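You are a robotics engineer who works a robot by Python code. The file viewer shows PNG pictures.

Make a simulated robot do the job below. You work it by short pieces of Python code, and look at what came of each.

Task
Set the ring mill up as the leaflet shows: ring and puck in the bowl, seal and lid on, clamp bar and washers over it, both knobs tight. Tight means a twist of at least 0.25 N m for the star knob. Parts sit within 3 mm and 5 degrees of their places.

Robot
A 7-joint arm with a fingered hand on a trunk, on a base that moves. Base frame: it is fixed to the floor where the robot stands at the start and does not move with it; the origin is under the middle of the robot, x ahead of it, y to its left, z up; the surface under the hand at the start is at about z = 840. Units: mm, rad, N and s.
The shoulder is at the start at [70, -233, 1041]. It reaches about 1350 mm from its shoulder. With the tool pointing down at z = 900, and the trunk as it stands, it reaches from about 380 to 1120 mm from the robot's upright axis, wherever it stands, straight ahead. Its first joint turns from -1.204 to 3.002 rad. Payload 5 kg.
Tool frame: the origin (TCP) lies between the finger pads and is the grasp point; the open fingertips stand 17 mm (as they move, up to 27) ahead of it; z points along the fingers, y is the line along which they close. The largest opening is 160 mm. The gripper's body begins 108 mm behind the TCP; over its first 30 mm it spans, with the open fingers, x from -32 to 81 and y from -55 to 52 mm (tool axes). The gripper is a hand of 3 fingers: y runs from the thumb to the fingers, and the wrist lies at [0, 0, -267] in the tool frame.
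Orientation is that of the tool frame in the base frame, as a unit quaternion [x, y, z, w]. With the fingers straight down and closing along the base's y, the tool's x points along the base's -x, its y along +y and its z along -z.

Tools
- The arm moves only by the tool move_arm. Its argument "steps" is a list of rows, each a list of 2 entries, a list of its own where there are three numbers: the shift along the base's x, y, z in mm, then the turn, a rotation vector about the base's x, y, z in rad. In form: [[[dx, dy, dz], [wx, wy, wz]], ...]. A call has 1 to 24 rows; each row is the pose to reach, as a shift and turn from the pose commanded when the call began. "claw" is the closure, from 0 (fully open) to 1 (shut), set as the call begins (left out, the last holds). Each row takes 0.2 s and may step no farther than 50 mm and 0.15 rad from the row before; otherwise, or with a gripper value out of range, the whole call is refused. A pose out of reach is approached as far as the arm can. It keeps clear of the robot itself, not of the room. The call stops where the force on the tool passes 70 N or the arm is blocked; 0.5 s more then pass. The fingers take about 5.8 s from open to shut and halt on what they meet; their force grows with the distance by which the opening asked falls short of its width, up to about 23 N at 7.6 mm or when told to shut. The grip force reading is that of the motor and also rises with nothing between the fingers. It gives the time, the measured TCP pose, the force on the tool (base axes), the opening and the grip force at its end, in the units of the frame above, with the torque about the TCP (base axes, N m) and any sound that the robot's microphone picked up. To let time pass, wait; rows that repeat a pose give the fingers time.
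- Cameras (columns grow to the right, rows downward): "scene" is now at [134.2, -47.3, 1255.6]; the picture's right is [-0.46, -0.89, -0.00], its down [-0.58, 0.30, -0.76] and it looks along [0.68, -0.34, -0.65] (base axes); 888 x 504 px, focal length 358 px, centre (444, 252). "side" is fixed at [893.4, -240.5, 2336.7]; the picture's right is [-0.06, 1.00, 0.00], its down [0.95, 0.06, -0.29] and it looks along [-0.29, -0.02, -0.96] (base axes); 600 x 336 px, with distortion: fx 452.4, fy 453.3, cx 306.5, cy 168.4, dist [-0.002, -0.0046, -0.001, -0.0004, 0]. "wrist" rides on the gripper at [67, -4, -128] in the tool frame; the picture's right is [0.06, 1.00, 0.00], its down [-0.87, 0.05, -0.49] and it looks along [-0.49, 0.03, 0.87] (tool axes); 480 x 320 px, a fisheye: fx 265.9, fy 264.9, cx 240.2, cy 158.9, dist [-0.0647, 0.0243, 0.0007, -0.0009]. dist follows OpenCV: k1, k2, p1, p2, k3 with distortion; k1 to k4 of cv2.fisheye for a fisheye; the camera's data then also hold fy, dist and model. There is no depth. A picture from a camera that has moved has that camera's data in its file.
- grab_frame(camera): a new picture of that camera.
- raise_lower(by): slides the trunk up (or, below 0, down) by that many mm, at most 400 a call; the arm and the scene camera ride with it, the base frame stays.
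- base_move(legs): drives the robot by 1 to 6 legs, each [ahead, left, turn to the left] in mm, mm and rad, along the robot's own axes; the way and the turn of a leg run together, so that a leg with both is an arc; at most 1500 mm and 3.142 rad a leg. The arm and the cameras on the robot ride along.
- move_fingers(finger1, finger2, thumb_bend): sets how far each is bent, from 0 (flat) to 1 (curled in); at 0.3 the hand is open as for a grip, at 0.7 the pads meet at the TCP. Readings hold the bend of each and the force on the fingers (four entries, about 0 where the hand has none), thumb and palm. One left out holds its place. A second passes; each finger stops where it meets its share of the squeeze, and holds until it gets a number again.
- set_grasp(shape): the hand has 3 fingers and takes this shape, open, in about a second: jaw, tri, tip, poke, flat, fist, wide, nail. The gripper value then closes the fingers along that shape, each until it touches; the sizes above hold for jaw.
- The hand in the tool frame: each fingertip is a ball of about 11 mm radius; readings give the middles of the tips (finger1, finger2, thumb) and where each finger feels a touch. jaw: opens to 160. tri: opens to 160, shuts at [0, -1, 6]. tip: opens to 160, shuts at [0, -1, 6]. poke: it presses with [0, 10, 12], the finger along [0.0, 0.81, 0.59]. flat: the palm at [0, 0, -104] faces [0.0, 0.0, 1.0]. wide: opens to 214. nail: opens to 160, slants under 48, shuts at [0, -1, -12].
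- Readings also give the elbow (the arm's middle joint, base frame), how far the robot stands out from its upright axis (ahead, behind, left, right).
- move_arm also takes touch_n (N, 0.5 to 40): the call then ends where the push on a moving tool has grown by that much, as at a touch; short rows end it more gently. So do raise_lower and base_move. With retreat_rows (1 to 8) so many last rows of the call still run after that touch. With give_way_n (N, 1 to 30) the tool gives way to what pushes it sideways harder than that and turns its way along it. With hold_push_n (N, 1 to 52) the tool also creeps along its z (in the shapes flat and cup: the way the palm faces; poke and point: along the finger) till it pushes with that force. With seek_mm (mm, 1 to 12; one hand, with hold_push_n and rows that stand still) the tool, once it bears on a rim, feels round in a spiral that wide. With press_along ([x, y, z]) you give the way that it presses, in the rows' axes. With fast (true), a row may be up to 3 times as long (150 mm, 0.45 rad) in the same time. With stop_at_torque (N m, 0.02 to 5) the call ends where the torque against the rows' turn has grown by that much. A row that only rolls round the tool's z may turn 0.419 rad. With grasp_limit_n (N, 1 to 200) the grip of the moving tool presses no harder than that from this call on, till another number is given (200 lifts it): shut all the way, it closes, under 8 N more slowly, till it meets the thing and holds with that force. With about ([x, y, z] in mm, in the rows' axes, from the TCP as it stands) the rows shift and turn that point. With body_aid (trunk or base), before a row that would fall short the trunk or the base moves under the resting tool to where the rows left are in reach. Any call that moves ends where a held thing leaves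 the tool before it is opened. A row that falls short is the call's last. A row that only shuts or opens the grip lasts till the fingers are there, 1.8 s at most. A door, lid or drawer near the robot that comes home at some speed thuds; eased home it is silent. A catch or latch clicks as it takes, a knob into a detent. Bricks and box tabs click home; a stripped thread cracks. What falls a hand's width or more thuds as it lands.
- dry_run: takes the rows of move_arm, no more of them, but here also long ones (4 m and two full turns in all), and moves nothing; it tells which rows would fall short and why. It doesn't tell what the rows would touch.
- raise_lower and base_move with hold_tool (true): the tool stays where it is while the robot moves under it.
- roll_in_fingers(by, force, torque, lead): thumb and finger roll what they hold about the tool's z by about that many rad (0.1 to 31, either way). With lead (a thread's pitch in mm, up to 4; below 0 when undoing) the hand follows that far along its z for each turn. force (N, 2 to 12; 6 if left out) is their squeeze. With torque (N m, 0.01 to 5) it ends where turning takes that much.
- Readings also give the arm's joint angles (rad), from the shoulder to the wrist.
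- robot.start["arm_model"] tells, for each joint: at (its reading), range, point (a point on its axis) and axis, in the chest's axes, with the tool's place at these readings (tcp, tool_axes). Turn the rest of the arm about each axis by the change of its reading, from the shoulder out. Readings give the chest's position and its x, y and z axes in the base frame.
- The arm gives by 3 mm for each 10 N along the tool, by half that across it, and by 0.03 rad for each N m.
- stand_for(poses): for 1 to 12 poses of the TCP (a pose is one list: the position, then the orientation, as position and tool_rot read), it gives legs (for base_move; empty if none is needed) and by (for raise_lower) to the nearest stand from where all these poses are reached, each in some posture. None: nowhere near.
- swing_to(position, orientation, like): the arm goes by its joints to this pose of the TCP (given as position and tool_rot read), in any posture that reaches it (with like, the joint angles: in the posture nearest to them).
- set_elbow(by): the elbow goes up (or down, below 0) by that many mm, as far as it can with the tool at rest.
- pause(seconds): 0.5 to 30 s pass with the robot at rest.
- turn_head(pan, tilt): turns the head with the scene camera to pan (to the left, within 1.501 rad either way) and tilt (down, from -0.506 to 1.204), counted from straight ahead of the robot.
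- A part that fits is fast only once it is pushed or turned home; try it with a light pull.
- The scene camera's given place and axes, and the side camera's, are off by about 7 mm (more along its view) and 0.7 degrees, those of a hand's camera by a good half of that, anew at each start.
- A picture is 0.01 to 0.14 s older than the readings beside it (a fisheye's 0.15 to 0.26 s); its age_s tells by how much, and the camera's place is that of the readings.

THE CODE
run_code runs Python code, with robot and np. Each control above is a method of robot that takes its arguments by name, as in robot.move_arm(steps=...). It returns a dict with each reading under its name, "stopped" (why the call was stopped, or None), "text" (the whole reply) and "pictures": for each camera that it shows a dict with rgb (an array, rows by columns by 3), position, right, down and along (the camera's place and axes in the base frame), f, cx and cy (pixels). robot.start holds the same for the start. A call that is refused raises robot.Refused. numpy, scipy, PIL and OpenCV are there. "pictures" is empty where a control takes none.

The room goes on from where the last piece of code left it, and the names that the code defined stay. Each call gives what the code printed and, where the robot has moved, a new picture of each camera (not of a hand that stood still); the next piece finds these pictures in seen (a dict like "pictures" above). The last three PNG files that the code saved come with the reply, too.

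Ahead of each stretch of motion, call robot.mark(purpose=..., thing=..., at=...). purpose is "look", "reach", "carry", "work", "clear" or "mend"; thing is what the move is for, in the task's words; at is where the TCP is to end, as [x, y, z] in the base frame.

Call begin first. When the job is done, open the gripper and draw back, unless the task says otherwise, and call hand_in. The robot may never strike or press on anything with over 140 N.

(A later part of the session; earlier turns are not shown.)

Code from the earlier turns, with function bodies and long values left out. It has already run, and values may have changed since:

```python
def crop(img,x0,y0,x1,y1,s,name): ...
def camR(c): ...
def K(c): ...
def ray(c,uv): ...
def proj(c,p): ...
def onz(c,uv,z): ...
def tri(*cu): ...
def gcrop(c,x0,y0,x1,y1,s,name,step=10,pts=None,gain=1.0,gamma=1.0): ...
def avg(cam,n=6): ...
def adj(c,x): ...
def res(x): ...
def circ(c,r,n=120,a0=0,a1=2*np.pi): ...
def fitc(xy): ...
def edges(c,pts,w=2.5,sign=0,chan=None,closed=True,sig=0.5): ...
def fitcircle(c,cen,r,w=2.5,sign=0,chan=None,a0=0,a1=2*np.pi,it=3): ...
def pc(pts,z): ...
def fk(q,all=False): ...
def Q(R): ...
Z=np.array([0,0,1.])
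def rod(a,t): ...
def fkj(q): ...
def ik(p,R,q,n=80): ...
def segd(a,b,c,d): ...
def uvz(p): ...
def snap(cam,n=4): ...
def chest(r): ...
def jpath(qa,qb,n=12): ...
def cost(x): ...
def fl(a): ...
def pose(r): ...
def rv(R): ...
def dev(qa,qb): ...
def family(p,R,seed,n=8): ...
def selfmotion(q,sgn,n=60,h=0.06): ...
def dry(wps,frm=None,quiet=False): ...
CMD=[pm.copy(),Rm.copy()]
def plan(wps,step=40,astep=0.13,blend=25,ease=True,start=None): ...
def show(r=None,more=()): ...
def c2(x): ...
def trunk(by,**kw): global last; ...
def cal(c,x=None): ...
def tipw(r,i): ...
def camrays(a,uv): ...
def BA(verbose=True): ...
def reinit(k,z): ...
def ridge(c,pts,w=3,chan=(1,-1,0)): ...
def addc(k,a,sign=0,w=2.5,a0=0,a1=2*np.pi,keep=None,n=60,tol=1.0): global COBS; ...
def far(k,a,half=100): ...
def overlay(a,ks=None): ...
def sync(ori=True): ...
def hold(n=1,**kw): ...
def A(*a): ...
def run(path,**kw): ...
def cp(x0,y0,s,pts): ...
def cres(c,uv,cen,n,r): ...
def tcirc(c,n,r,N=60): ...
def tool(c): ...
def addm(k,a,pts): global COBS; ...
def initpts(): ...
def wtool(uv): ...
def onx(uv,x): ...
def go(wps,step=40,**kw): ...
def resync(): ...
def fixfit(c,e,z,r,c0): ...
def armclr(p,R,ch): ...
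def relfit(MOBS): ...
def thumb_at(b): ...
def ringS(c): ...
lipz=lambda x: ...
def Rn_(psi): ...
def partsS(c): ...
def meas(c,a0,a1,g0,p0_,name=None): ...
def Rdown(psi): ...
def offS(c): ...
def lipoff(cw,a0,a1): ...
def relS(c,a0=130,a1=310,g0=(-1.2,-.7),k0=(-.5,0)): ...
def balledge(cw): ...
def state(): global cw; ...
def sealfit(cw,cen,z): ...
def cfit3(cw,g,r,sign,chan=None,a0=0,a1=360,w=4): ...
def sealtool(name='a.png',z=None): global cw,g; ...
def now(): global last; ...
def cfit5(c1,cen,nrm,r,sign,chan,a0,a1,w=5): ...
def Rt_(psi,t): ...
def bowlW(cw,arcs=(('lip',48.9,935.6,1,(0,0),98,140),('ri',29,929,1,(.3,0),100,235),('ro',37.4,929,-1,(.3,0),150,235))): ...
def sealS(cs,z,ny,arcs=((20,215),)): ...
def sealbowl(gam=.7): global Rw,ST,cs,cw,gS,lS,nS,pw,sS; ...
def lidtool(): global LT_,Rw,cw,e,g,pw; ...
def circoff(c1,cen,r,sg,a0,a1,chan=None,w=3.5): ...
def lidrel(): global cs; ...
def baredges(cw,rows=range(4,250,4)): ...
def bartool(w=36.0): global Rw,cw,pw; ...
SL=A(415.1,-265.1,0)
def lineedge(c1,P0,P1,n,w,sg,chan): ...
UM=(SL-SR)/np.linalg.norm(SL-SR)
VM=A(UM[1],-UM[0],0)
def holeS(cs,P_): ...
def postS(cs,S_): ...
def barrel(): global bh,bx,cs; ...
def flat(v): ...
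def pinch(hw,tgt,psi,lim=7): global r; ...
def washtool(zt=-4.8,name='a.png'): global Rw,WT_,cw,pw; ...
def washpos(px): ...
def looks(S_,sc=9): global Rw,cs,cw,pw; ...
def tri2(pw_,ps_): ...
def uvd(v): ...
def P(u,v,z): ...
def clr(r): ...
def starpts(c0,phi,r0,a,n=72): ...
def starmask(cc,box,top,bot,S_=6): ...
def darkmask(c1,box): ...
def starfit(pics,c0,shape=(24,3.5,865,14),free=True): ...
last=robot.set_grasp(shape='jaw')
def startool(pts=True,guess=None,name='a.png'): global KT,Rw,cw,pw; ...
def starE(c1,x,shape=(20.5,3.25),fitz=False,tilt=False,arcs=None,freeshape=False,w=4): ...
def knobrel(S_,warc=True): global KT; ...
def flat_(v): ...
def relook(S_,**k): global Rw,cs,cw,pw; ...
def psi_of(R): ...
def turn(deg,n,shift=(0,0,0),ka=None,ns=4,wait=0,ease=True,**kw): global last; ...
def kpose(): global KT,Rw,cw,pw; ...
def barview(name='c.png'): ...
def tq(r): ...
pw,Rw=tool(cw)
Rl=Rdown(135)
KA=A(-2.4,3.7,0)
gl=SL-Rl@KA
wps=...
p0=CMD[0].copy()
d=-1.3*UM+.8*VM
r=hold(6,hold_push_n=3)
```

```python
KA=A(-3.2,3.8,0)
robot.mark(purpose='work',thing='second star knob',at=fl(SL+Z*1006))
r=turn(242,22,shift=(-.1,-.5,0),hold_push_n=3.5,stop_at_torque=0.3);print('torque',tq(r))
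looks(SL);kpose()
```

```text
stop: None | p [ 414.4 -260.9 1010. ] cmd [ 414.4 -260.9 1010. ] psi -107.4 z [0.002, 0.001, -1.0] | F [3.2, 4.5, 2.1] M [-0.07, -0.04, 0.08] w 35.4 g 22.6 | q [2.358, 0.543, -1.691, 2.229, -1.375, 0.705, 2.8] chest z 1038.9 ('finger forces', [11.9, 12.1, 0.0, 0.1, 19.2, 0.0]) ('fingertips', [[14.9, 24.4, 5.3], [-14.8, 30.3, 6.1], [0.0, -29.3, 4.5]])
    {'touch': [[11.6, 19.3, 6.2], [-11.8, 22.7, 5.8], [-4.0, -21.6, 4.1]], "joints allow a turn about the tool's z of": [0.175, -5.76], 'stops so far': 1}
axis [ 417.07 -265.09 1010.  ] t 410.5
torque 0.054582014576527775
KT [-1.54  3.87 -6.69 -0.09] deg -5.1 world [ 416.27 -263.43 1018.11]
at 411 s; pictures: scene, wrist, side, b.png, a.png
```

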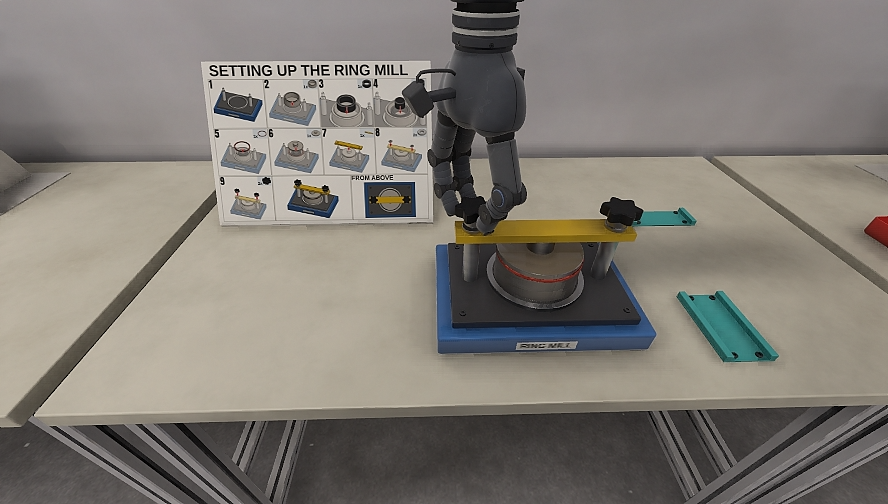

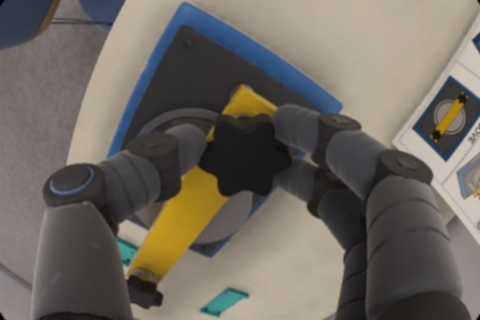

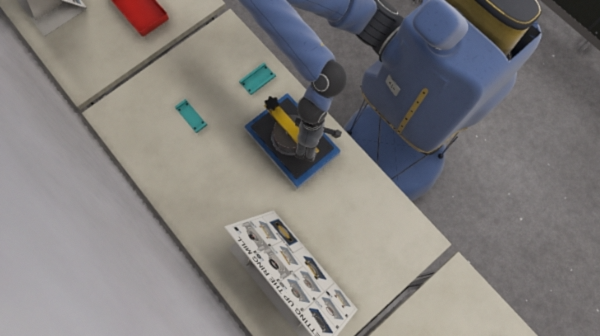

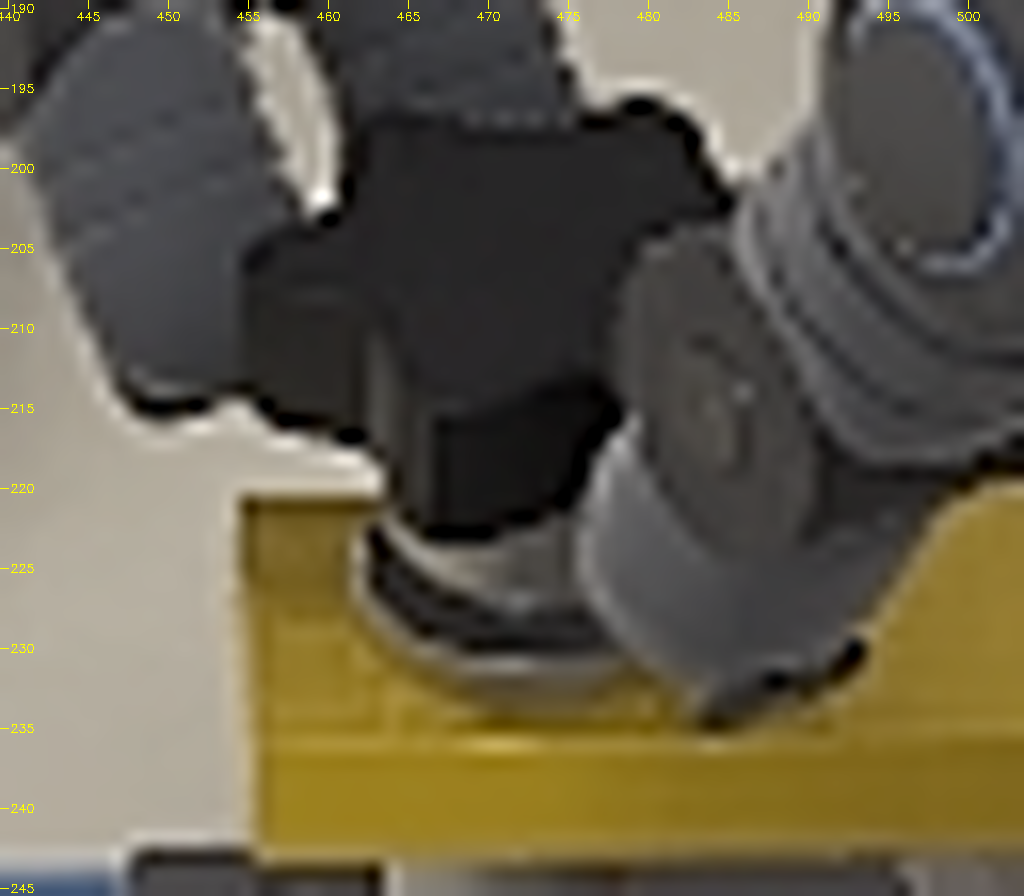

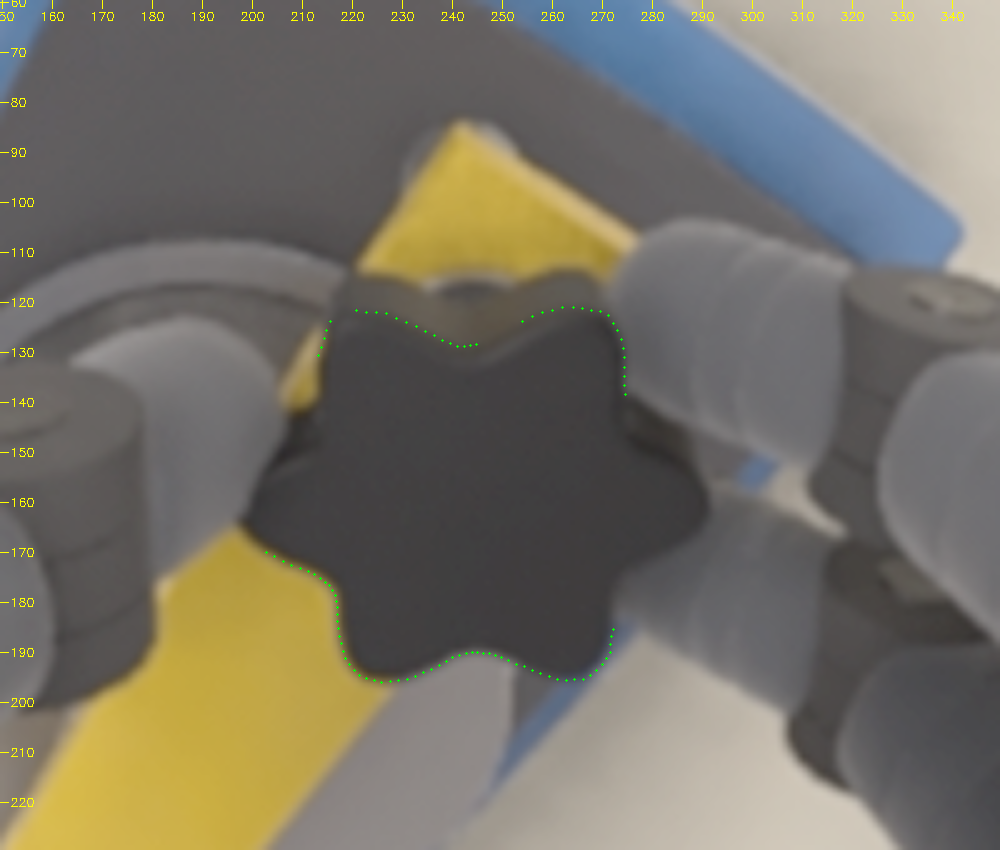

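```python
KN=A(-1.1,5.1,0)
sh=flat(Rdown(197.6)@(KA-KN))+A(.3,.4,1.8)
r=turn(-305,18,shift=sh,ns=18,wait=1,claw=.61);KA=KN
KT=np.array([.5,5.2,-6,0]);looks(SL);kpose()
```

```text
stop: None | p [ 414.6 -259.4 1012.1] cmd [ 414.6 -259.4 1012.1] psi -162.4 z [0.001, 0.004, -1.0] | F [-0.1, 0.1, -0.5] M [0.03, 0.05, 0.03] w 61.9 g 0.1 | q [2.632, 0.473, -2.037, 2.238, -1.025, 0.766, -2.477] chest z 1038.8 ('finger forces', [0.0, 0.0, 0.0, 0.0, 0.0, 0.0]) ('fingertips', [[14.7, 40.6, 6.4], [-14.3, 41.9, 7.3], [-0.3, -43.1, 5.7]])
    {"joints allow a turn about the tool's z of": [5.411, -0.524], 'stops so far': 1}
axis [ 412.7  -263.99 1012.08] t 416.4
KT [ 0.21  6.22 -5.75 -0.06] deg -3.5 world [ 416.87 -266.39 1016.34]
at 416 s; pictures: scene, wrist, side, b.png, a.png
```

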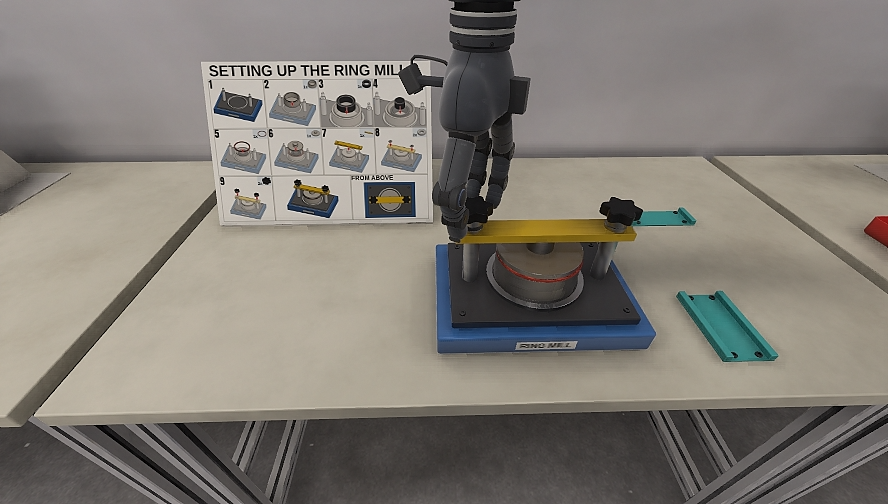

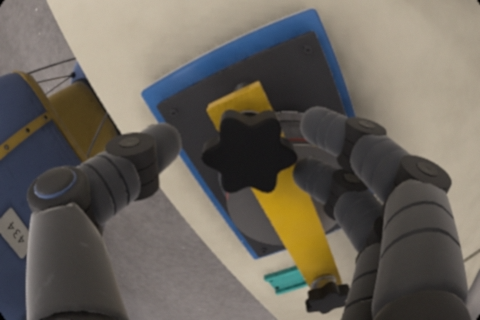

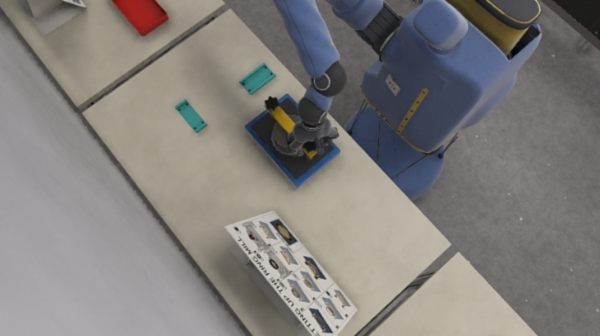

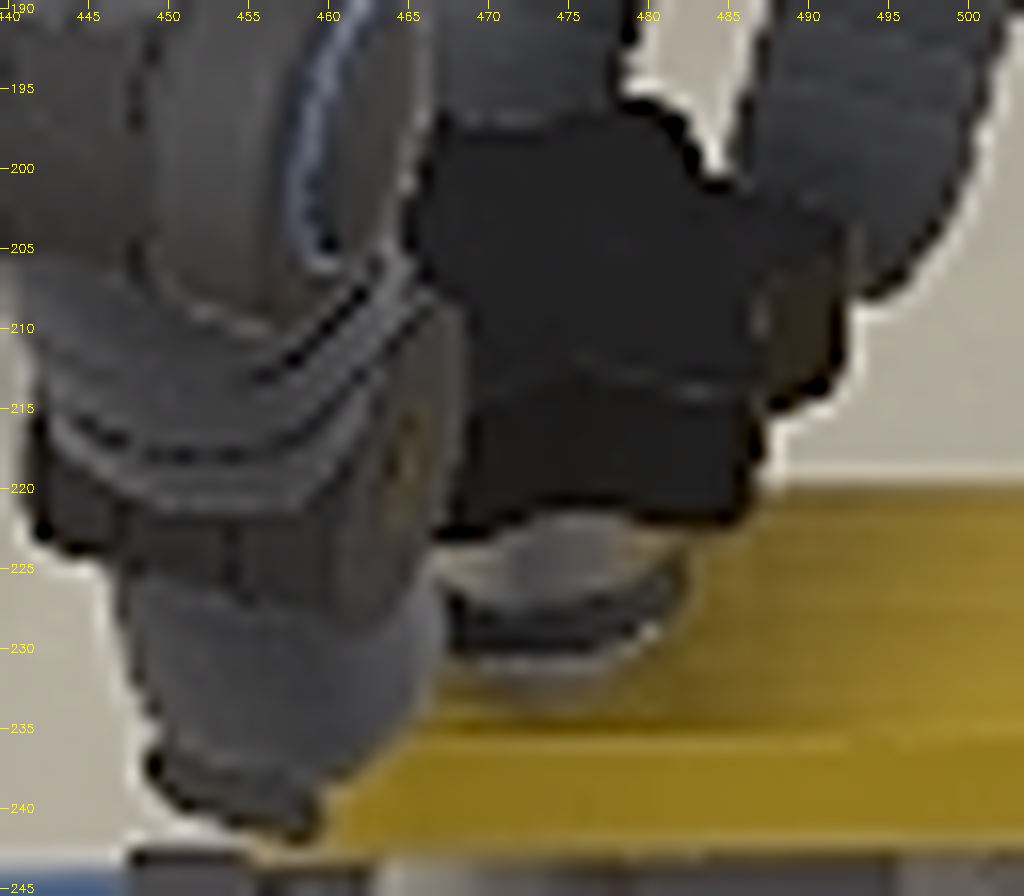

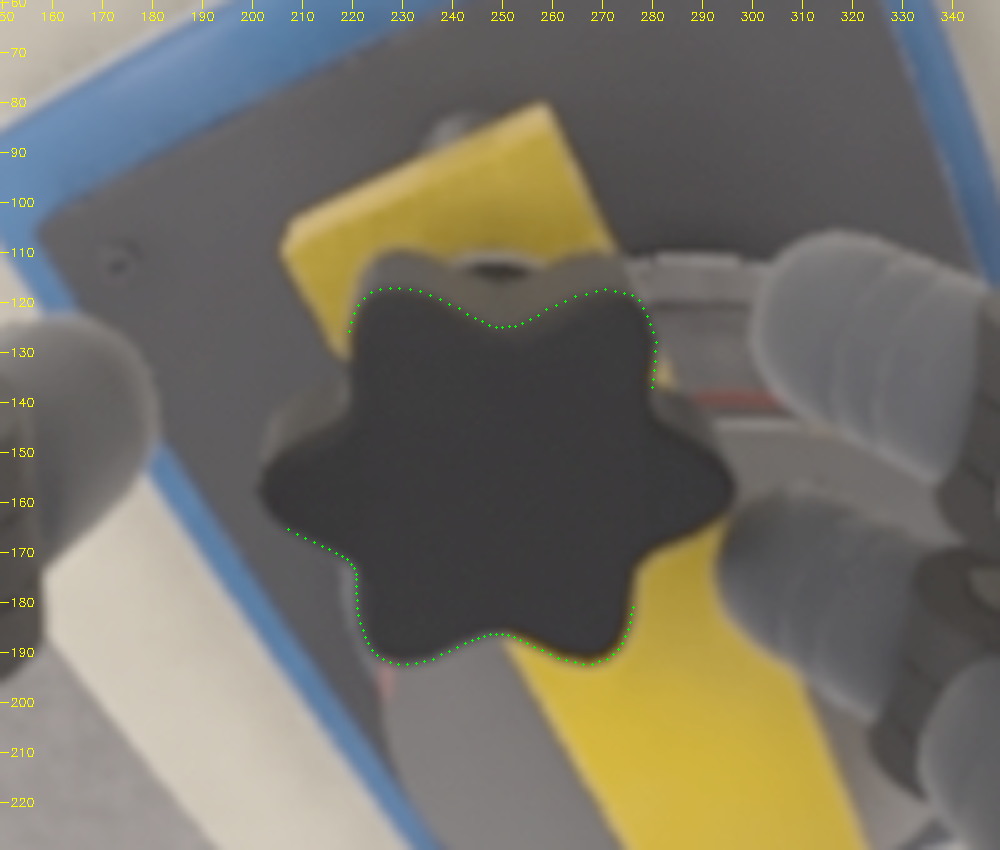

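```python
TOT=242
def fwd(deg,n=20,lim=.3,wait=1):
    global TOT
    r=turn(deg,n,wait=wait,claw=1,hold_push_n=2.5,stop_at_torque=lim);TOT+=deg;print('torque',tq(r),'total',TOT);kpose();return r
def back(base=300,n=18):
    F=np.array(last['contact_force']);ex=float(np.clip(-np.degrees(KT[3])*.6,0,3))
    lift=float(np.clip(-6.2-KT[2]+.8,.3,2.8))
    r=turn(-(base+ex),n,shift=(.07*F[0],.07*F[1],lift),ns=n,wait=1,claw=.61);kpose();return base+ex
r=fwd(305)
if not r['stopped'] and tq(r)<.12 and np.linalg.norm(r['contact_force'])<12:
    b=back();r=fwd(b)
looks(SL);kpose()
```

```text
stop: None | p [ 411.2 -262.8 1009.9] cmd [ 411.2 -262.8 1009.9] psi -107.4 z [-0.001, 0.002, -1.0] | F [0.3, 2.5, 0.7] M [-0.05, -0.06, 0.03] w 37.6 g 22.9 | q [2.306, 0.552, -1.628, 2.229, -1.433, 0.695, 2.796] chest z 1038.8 ('finger forces', [11.2, 11.0, 0.1, 0.0, 21.2, 0.0]) ('fingertips', [[15.2, 29.8, 6.4], [-14.5, 31.3, 6.1], [-0.7, -29.1, 4.0]])
    {'touch': [[10.6, 22.6, 6.2], [-10.6, 23.9, 6.2], [-3.7, -20.4, 4.2]], "joints allow a turn about the tool's z of": [0.175, -5.76], 'stops so far': 1}
axis [ 415.74 -265.38 1009.89] t 423.1
torque 0.017883921523926087 total 547
KT [ 0.36  5.5  -7.15 -0.03] deg -1.6 world [ 416.74 -263.29 1017.03]
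stop: None | p [ 417.4 -261.6 1009.6] cmd [ 417.4 -261.6 1009.6] psi -166.3 z [-0.0, 0.004, -1.0] | F [-0.2, -0.8, 0.6] M [0.01, -0.01, 0.0] w 62.8 g 0.0 | q [2.573, 0.494, -1.967, 2.234, -1.101, 0.754, -2.424] chest z 1039.2 ('finger forces', [0.0, 0.0, 0.0, 0.1, 0.0, 0.0]) ('fingertips', [[15.0, 40.5, 6.4], [-15.1, 41.6, 7.0], [-0.6, -43.0, 4.5]])
    {"joints allow a turn about the tool's z of": [5.411, -0.524], 'stops so far': 1}
axis [ 417.54 -266.82 1009.58] t 428.3
KT [ 0.1   5.37 -5.01 -0.01] deg -0.6 world [ 418.09 -265.79 1015.14]
stop: None | p [ 410.7 -263.4 1008. ] cmd [ 410.7 -263.4 1008. ] psi -107.6 z [0.0, 0.003, -1.0] | F [2.9, 3.3, 2.4] M [-0.03, -0.05, 0.08] w 38.1 g 22.7 | q [2.269, 0.552, -1.587, 2.229, -1.47, 0.682, 2.796] chest z 1039.2 ('finger forces', [11.9, 11.1, 0.0, 0.0, 19.6, 0.0]) ('fingertips', [[14.9, 27.9, 6.1], [-14.6, 30.6, 5.7], [-0.1, -29.1, 3.0]])
    {'touch': [[11.2, 21.7, 6.2], [-11.6, 24.1, 5.8], [-3.7, -21.2, 3.1]], "joints allow a turn about the tool's z of": [0.175, -5.76], 'stops so far': 1}
axis [ 415.23 -265.99 1007.99] t 434.9
torque 0.05754539820815326 total 847.9676250758282
KT [ 0.34  4.99 -6.57 -0.03] deg -1.8 world [ 415.43 -263.33 1014.17]
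KT [ 0.34  4.98 -6.58 -0.03] deg -1.8 world [ 415.43 -263.33 1014.18]
at 435 s; pictures: scene, wrist, side, b.png, a.png
```

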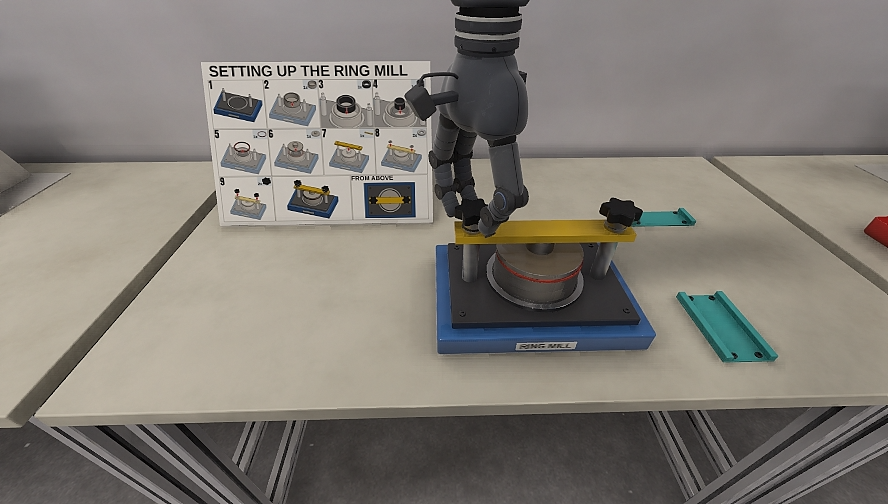

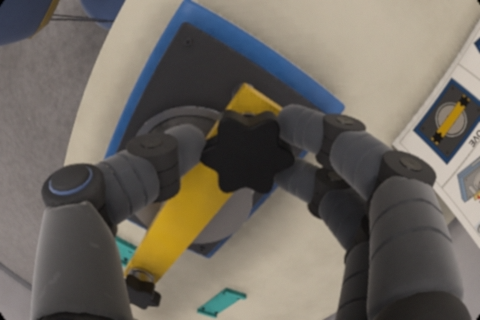

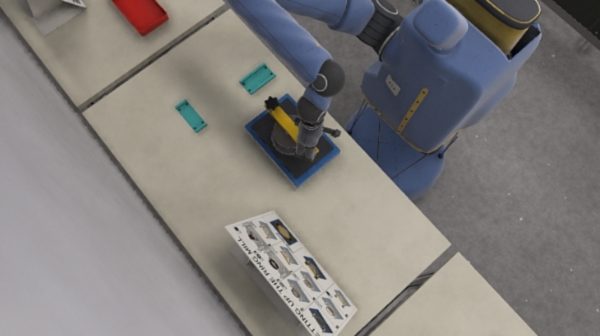

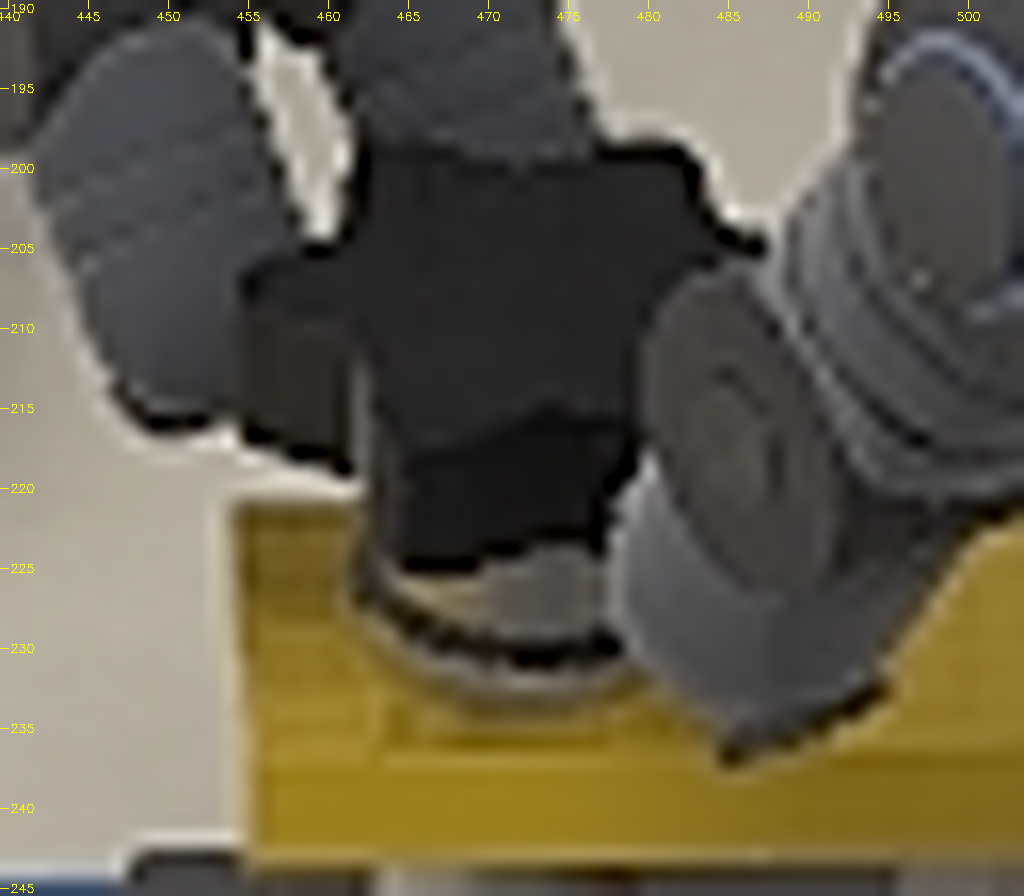

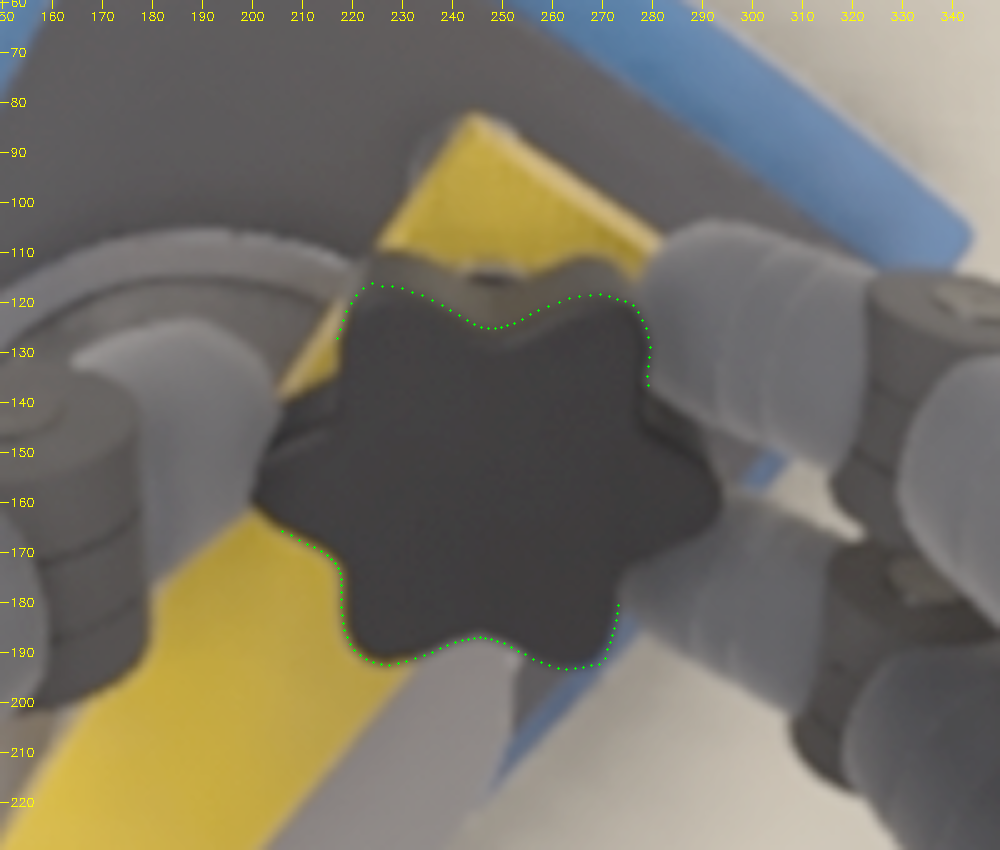

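```python
b=back();r=fwd(b,n=23)
looks(SL);kpose();barview()
```

```text
stop: None | p [ 416.6 -261.8 1008.7] cmd [ 416.6 -261.8 1008.7] psi -166.4 z [-0.001, 0.006, -1.0] | F [0.2, 0.0, 0.5] M [-0.01, 0.0, 0.03] w 62.0 g 0.1 | q [2.58, 0.49, -1.979, 2.236, -1.086, 0.75, -2.417] chest z 1039.4 ('finger forces', [0.0, 0.0, 0.0, 0.0, 0.0, 0.0]) ('fingertips', [[14.4, 42.0, 5.3], [-14.2, 41.5, 7.1], [-0.3, -43.0, 5.2]])
    {"joints allow a turn about the tool's z of": [5.411, -0.524], 'stops so far': 1}
axis [ 416.73 -267.02 1008.67] t 440.5
KT [-0.2   5.9  -5.42 -0.02] deg -1.2 world [ 418.   -267.   1014.93]
stop: None | p [ 411.4 -262.5 1007.6] cmd [ 411.4 -262.5 1007.6] psi -107.6 z [-0.005, 0.004, -1.0] | F [-5.8, 1.9, 1.2] M [-0.04, 0.05, 0.03] w 37.6 g 23.1 | q [2.272, 0.548, -1.597, 2.229, -1.464, 0.684, 2.796] chest z 1039.4 ('finger forces', [9.1, 10.6, 0.0, 0.0, 23.0, 0.0]) ('fingertips', [[15.4, 28.9, 5.7], [-14.9, 30.4, 5.9], [0.2, -29.8, 5.1]])
    {'touch': [[11.2, 22.1, 5.8], [-10.3, 23.9, 5.5], [-2.6, -20.5, 3.8]], "joints allow a turn about the tool's z of": [0.175, -5.76], 'stops so far': 1}
axis [ 415.93 -265.09 1007.57] t 447.3
torque 0.03640242281168169 total 1149.0623387279948
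KT [ 0.4   5.64 -7.01 -0.04] deg -2.0 world [ 417.17 -262.65 1013.97]
KT [ 0.36  5.64 -6.96 -0.04] deg -2.0 world [ 417.16 -262.68 1013.92]
at 447 s; pictures: scene, wrist, side, b.png, a.png, c.png
```

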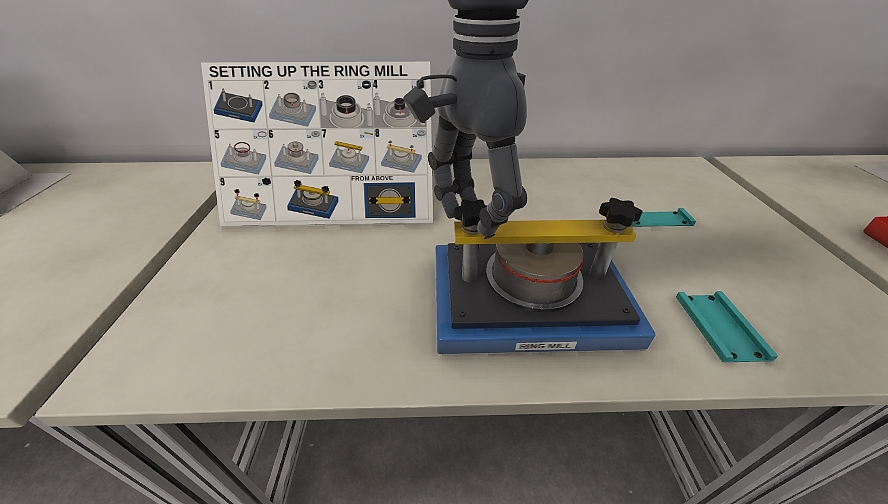

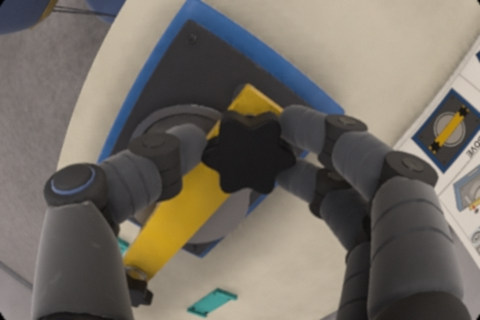

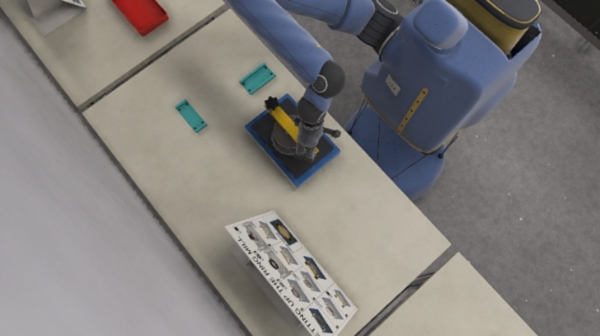

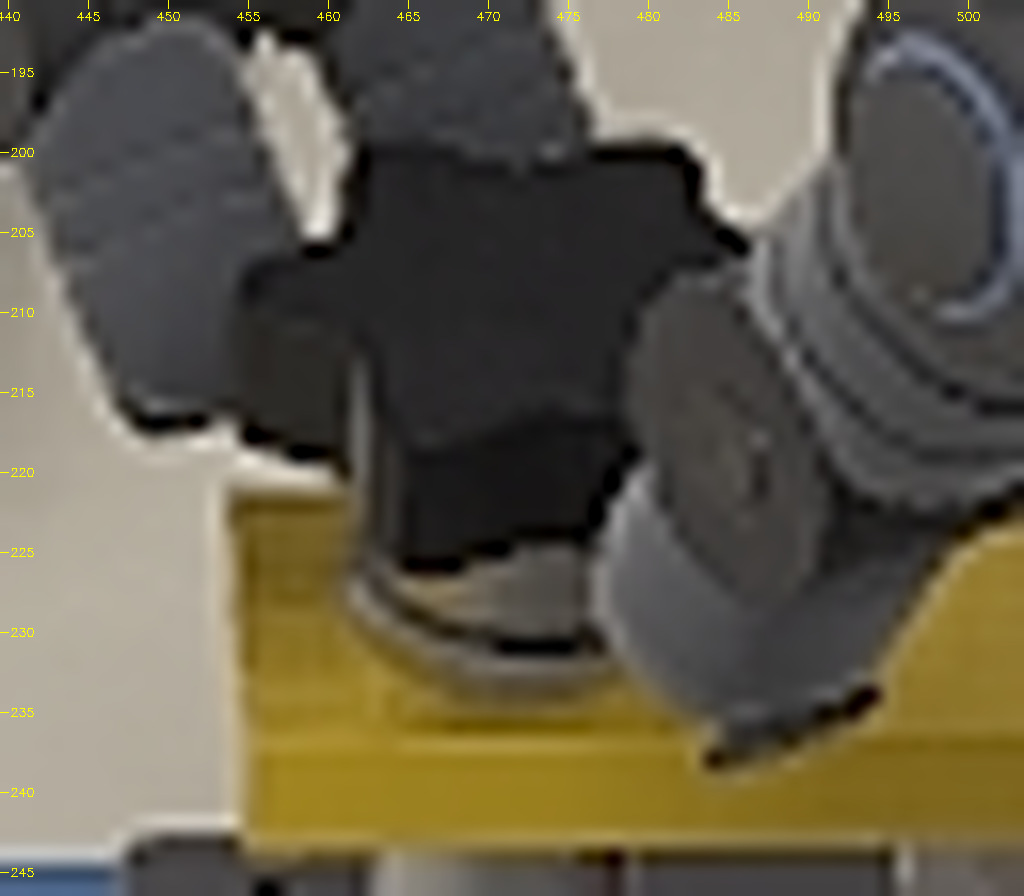

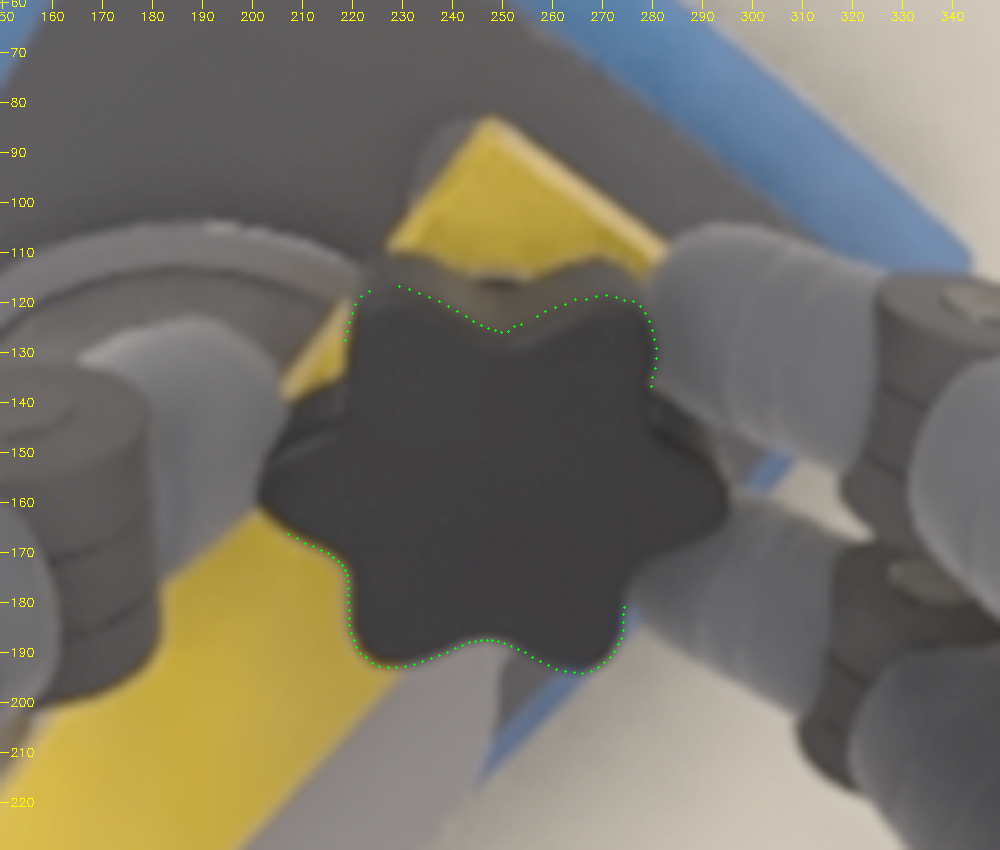

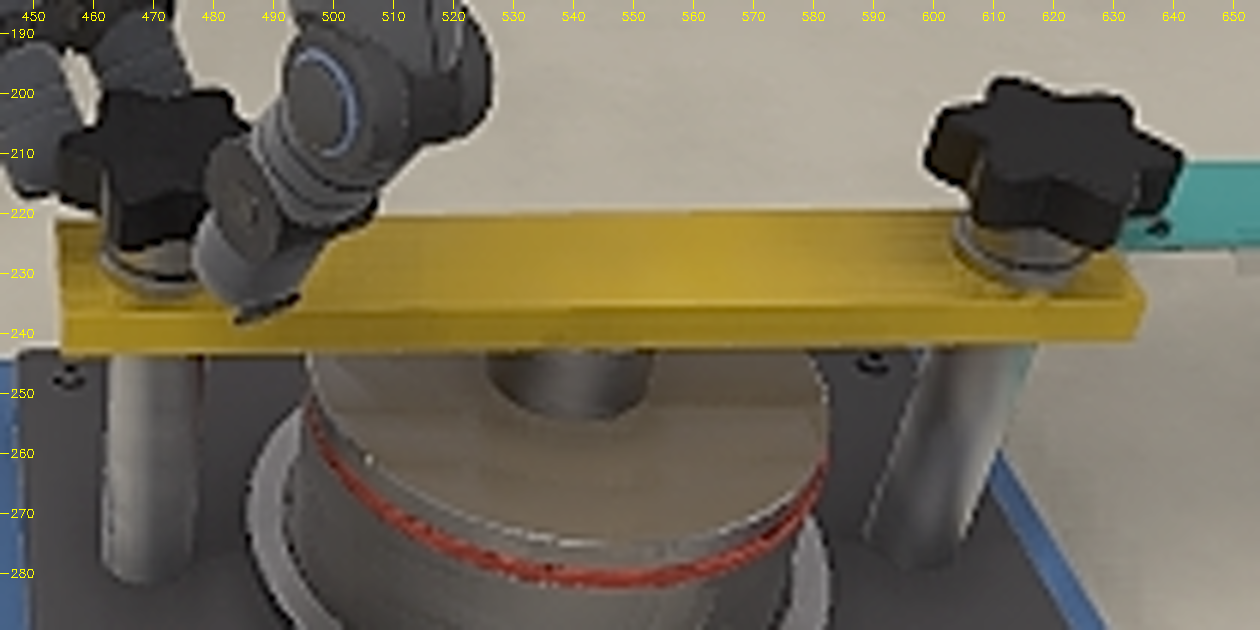

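```python
b=back();r=fwd(b/2,n=19,lim=.42)
if not r['stopped'] and tq(r)<.12:
    r=fwd(b/2,n=21,lim=.40,wait=0)
looks(SL);barview()
```

```text
stop: None | p [ 416.  -261.2 1007.9] cmd [ 416.  -261.2 1007.9] psi -166.4 z [-0.0, 0.004, -1.0] | F [0.4, -0.2, 0.2] M [0.02, 0.0, -0.01] w 62.5 g 0.1 | q [2.588, 0.485, -1.993, 2.239, -1.07, 0.752, -2.414] chest z 1041.4 ('finger forces', [0.0, 0.0, 0.0, 0.0, 0.0, 0.0]) ('fingertips', [[14.6, 42.2, 5.8], [-14.8, 42.2, 5.7], [0.3, -42.6, 5.1]])
    {"joints allow a turn about the tool's z of": [5.411, -0.524], 'stops so far': 1}
axis [ 416.13 -266.42 1007.88] t 453.2
KT [ 0.2   6.12 -5.29 -0.02] deg -1.2 world [ 416.53 -265.47 1012.27]
stop: None | p [ 417.2 -270.5 1005.9] cmd [ 417.2 -270.5 1005.9] psi 43.2 z [-0.004, -0.001, -1.0] | F [-5.1, -5.7, 0.7] M [-0.06, 0.01, 0.08] w 37.3 g 22.9 | q [2.421, 0.531, -1.798, 2.22, -1.295, 0.709, 0.157] chest z 1040.5 ('finger forces', [11.5, 10.1, 0.0, 0.0, 21.5, 0.1]) ('fingertips', [[15.0, 29.3, 5.8], [-15.1, 32.9, 6.3], [-0.1, -28.0, 4.1]])
    {'touch': [[11.3, 23.3, 5.2], [-10.6, 25.1, 5.9], [-3.2, -19.8, 3.5]], "joints allow a turn about the tool's z of": [2.793, -3.142], 'stops so far': 1}
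axis [ 414.51 -266.03 1005.9 ] t 459.2
torque 0.041874753320910736 total 1299.6719371535628
KT [ 0.52  6.13 -6.84 -0.03] deg -1.7 world [ 414.5  -266.87 1012.52]
stop: None | p [ 411.  -262.4 1006.6] cmd [ 411.  -262.4 1006.6] psi -107.6 z [0.001, 0.006, -1.0] | F [-0.7, 0.3, 3.5] M [-0.05, 0.01, 0.0] w 37.2 g 22.5 | q [2.279, 0.553, -1.606, 2.234, -1.449, 0.682, 2.803] chest z 1039.2 ('finger forces', [10.5, 11.3, 0.0, 0.1, 20.7, 0.0]) ('fingertips', [[15.0, 29.3, 5.8], [-15.1, 32.9, 6.3], [-0.1, -28.0, 4.1]])
    {'touch': [[10.8, 21.6, 6.0], [-12.2, 25.2, 6.4], [-2.4, -20.1, 3.7]], "joints allow a turn about the tool's z of": [0.175, -5.76], 'stops so far': 1}
axis [ 415.53 -264.99 1006.59] t 463.9
torque 0.00045246913160719654 total 1450.2815355791308
KT [ 0.37  6.   -7.09 -0.04] deg -2.1 world [ 415.11 -262.48 1011.68]
at 464 s; pictures: scene, wrist, side, b.png, a.png, c.png
```

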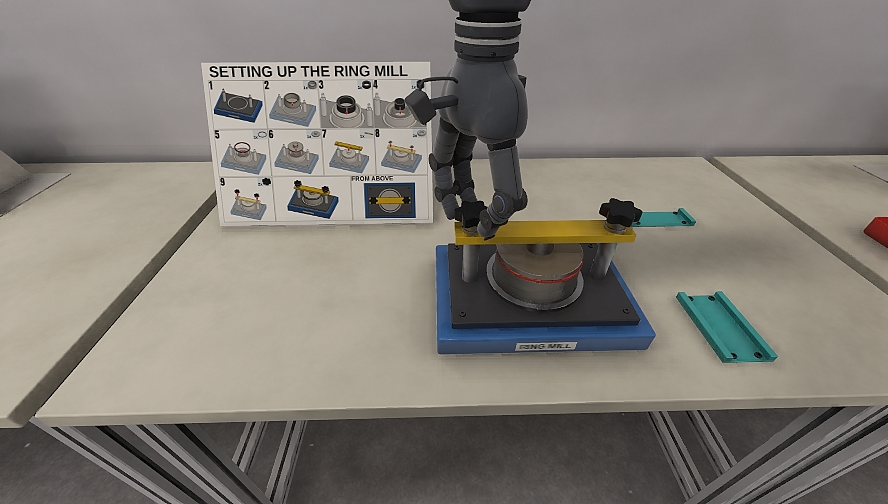

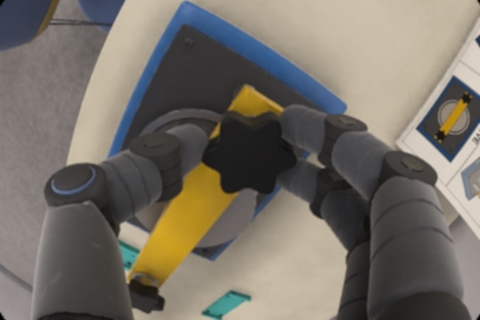

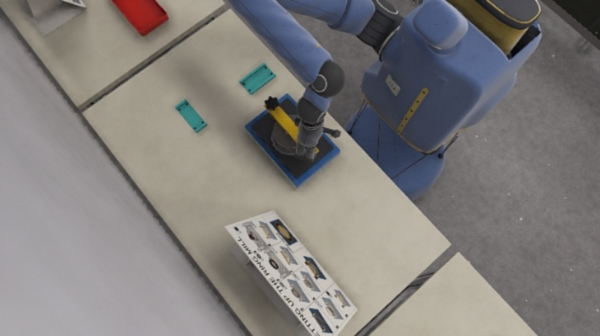

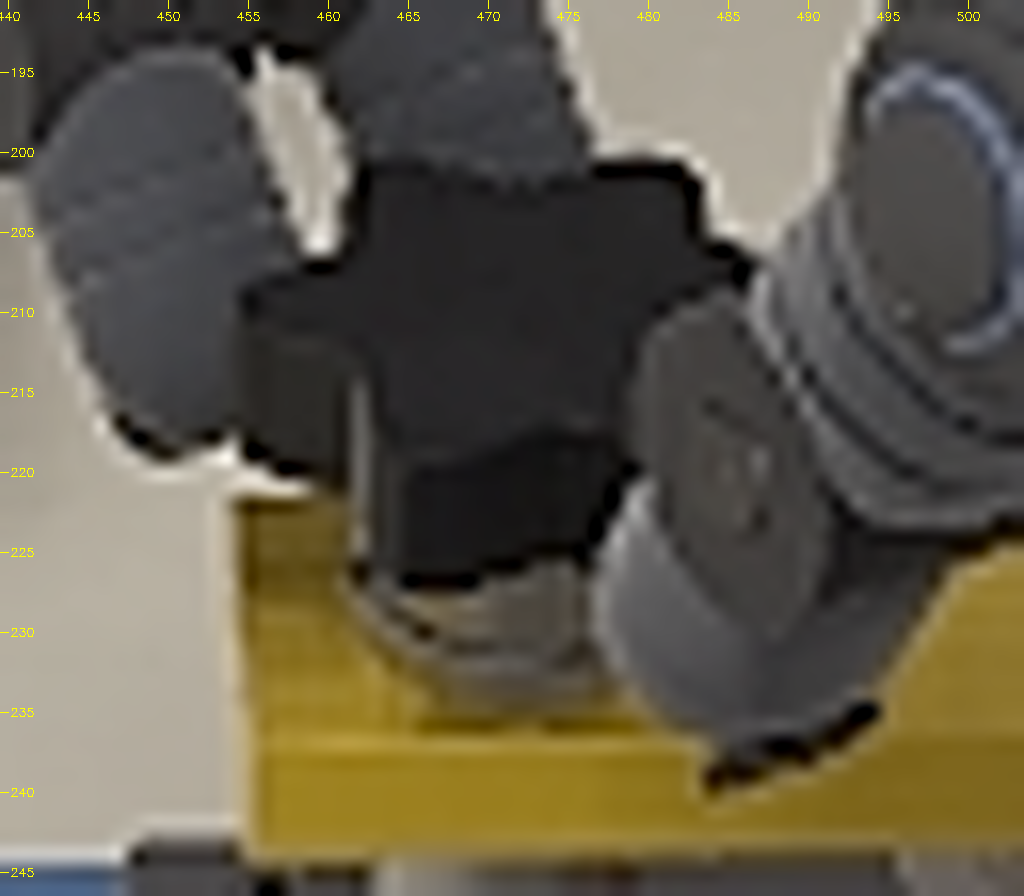

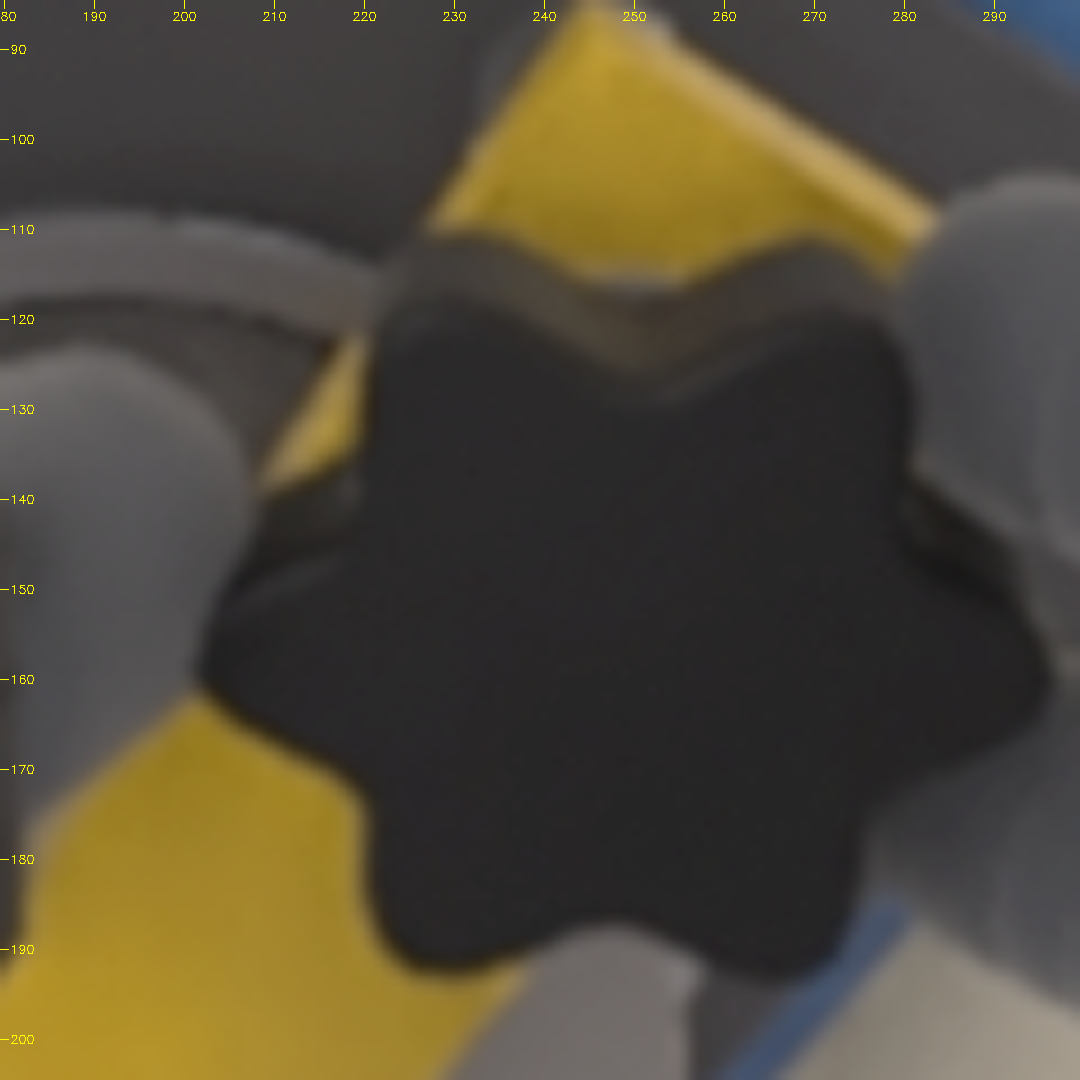

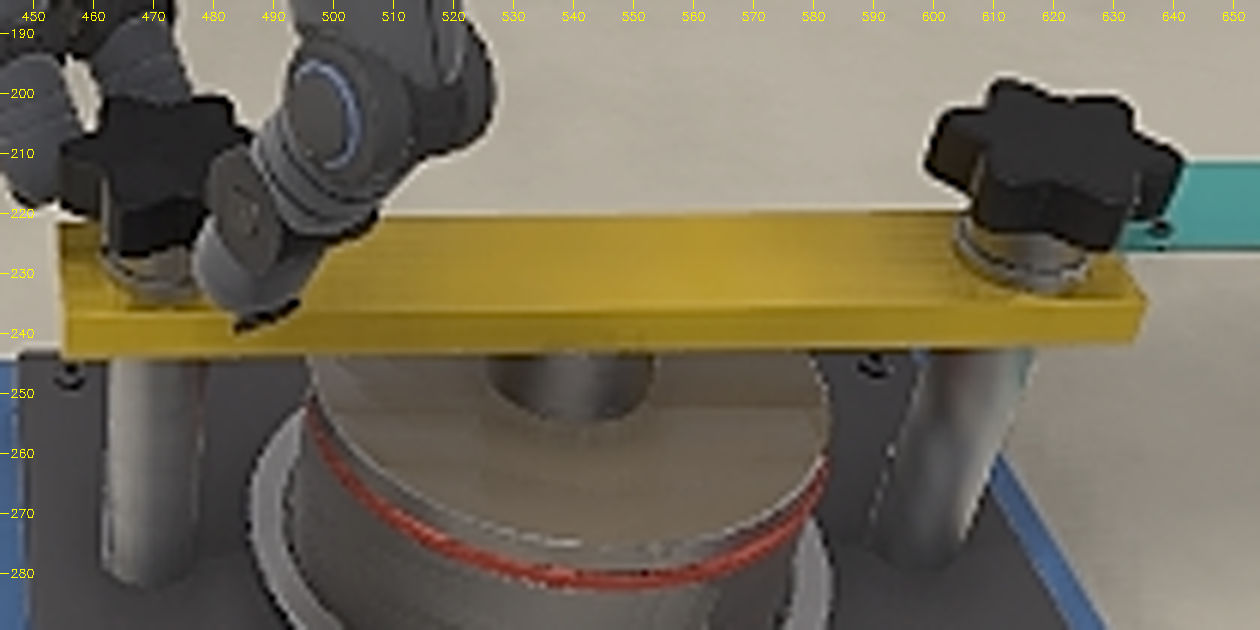

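```python
b=back(180,11)
r=turn(105,23,wait=1,claw=1,stop_at_torque=0.42,ease=False);print('torque',tq(r))
looks(SL);barview()
```

```text
stop: None | p [ 420.1 -266.5 1006.9] cmd [ 420.1 -266.5 1006.9] psi 73.8 z [0.0, 0.003, -1.0] | F [-0.1, 0.0, 0.6] M [0.01, -0.01, 0.0] w 62.5 g 0.1 | q [2.478, 0.518, -1.866, 2.224, -1.216, 0.721, -0.358] chest z 1039.3 ('finger forces', [0.0, 0.0, 0.0, 0.0, 0.1, 0.0]) ('fingertips', [[14.9, 41.4, 5.7], [-14.6, 42.2, 5.9], [0.0, -43.2, 5.1]])
    {"joints allow a turn about the tool's z of": [3.316, -2.618], 'stops so far': 1}
axis [ 415.51 -264.02 1006.91] t 467.6
KT [ 2.3   5.71 -5.46 -0.03] deg -1.6 world [ 413.25 -268.46 1011.83]
stop: stopped in row 20: the torque grew by the amount asked; the commanded pose is now the measured one | p [ 411.9 -269.9 1005.6] cmd [ 411.9 -269.9 1005.6] psi -5.8 z [0.0, 0.0, -1.0] | F [-2.6, 3.8, 0.4] M [0.01, -0.01, 0.16] w 36.4 g 23.1 | q [2.484, 0.531, -1.868, 2.236, -1.22, 0.723, 1.031] chest z 1039.9 ('finger forces', [9.5, 12.6, 0.0, 0.0, 17.6, 0.0]) ('fingertips', [[15.5, 27.8, 5.6], [-15.0, 31.2, 6.6], [-0.4, -26.3, 3.4]])
    {'touch': [[9.7, 21.1, 6.7], [-12.6, 23.4, 5.6], [-2.6, -19.3, 3.0]], "joints allow a turn about the tool's z of": [1.92, -4.014], 'stops so far': 1, 'stopped in row 20': 'the torque grew by the amount asked; the commanded pose is now the measured one'}
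axis [ 413.51 -264.94 1005.6 ] t 474.9
torque 0.14096832610768317
at 475 s; pictures: scene, wrist, side, b.png, a.png, c.png
```

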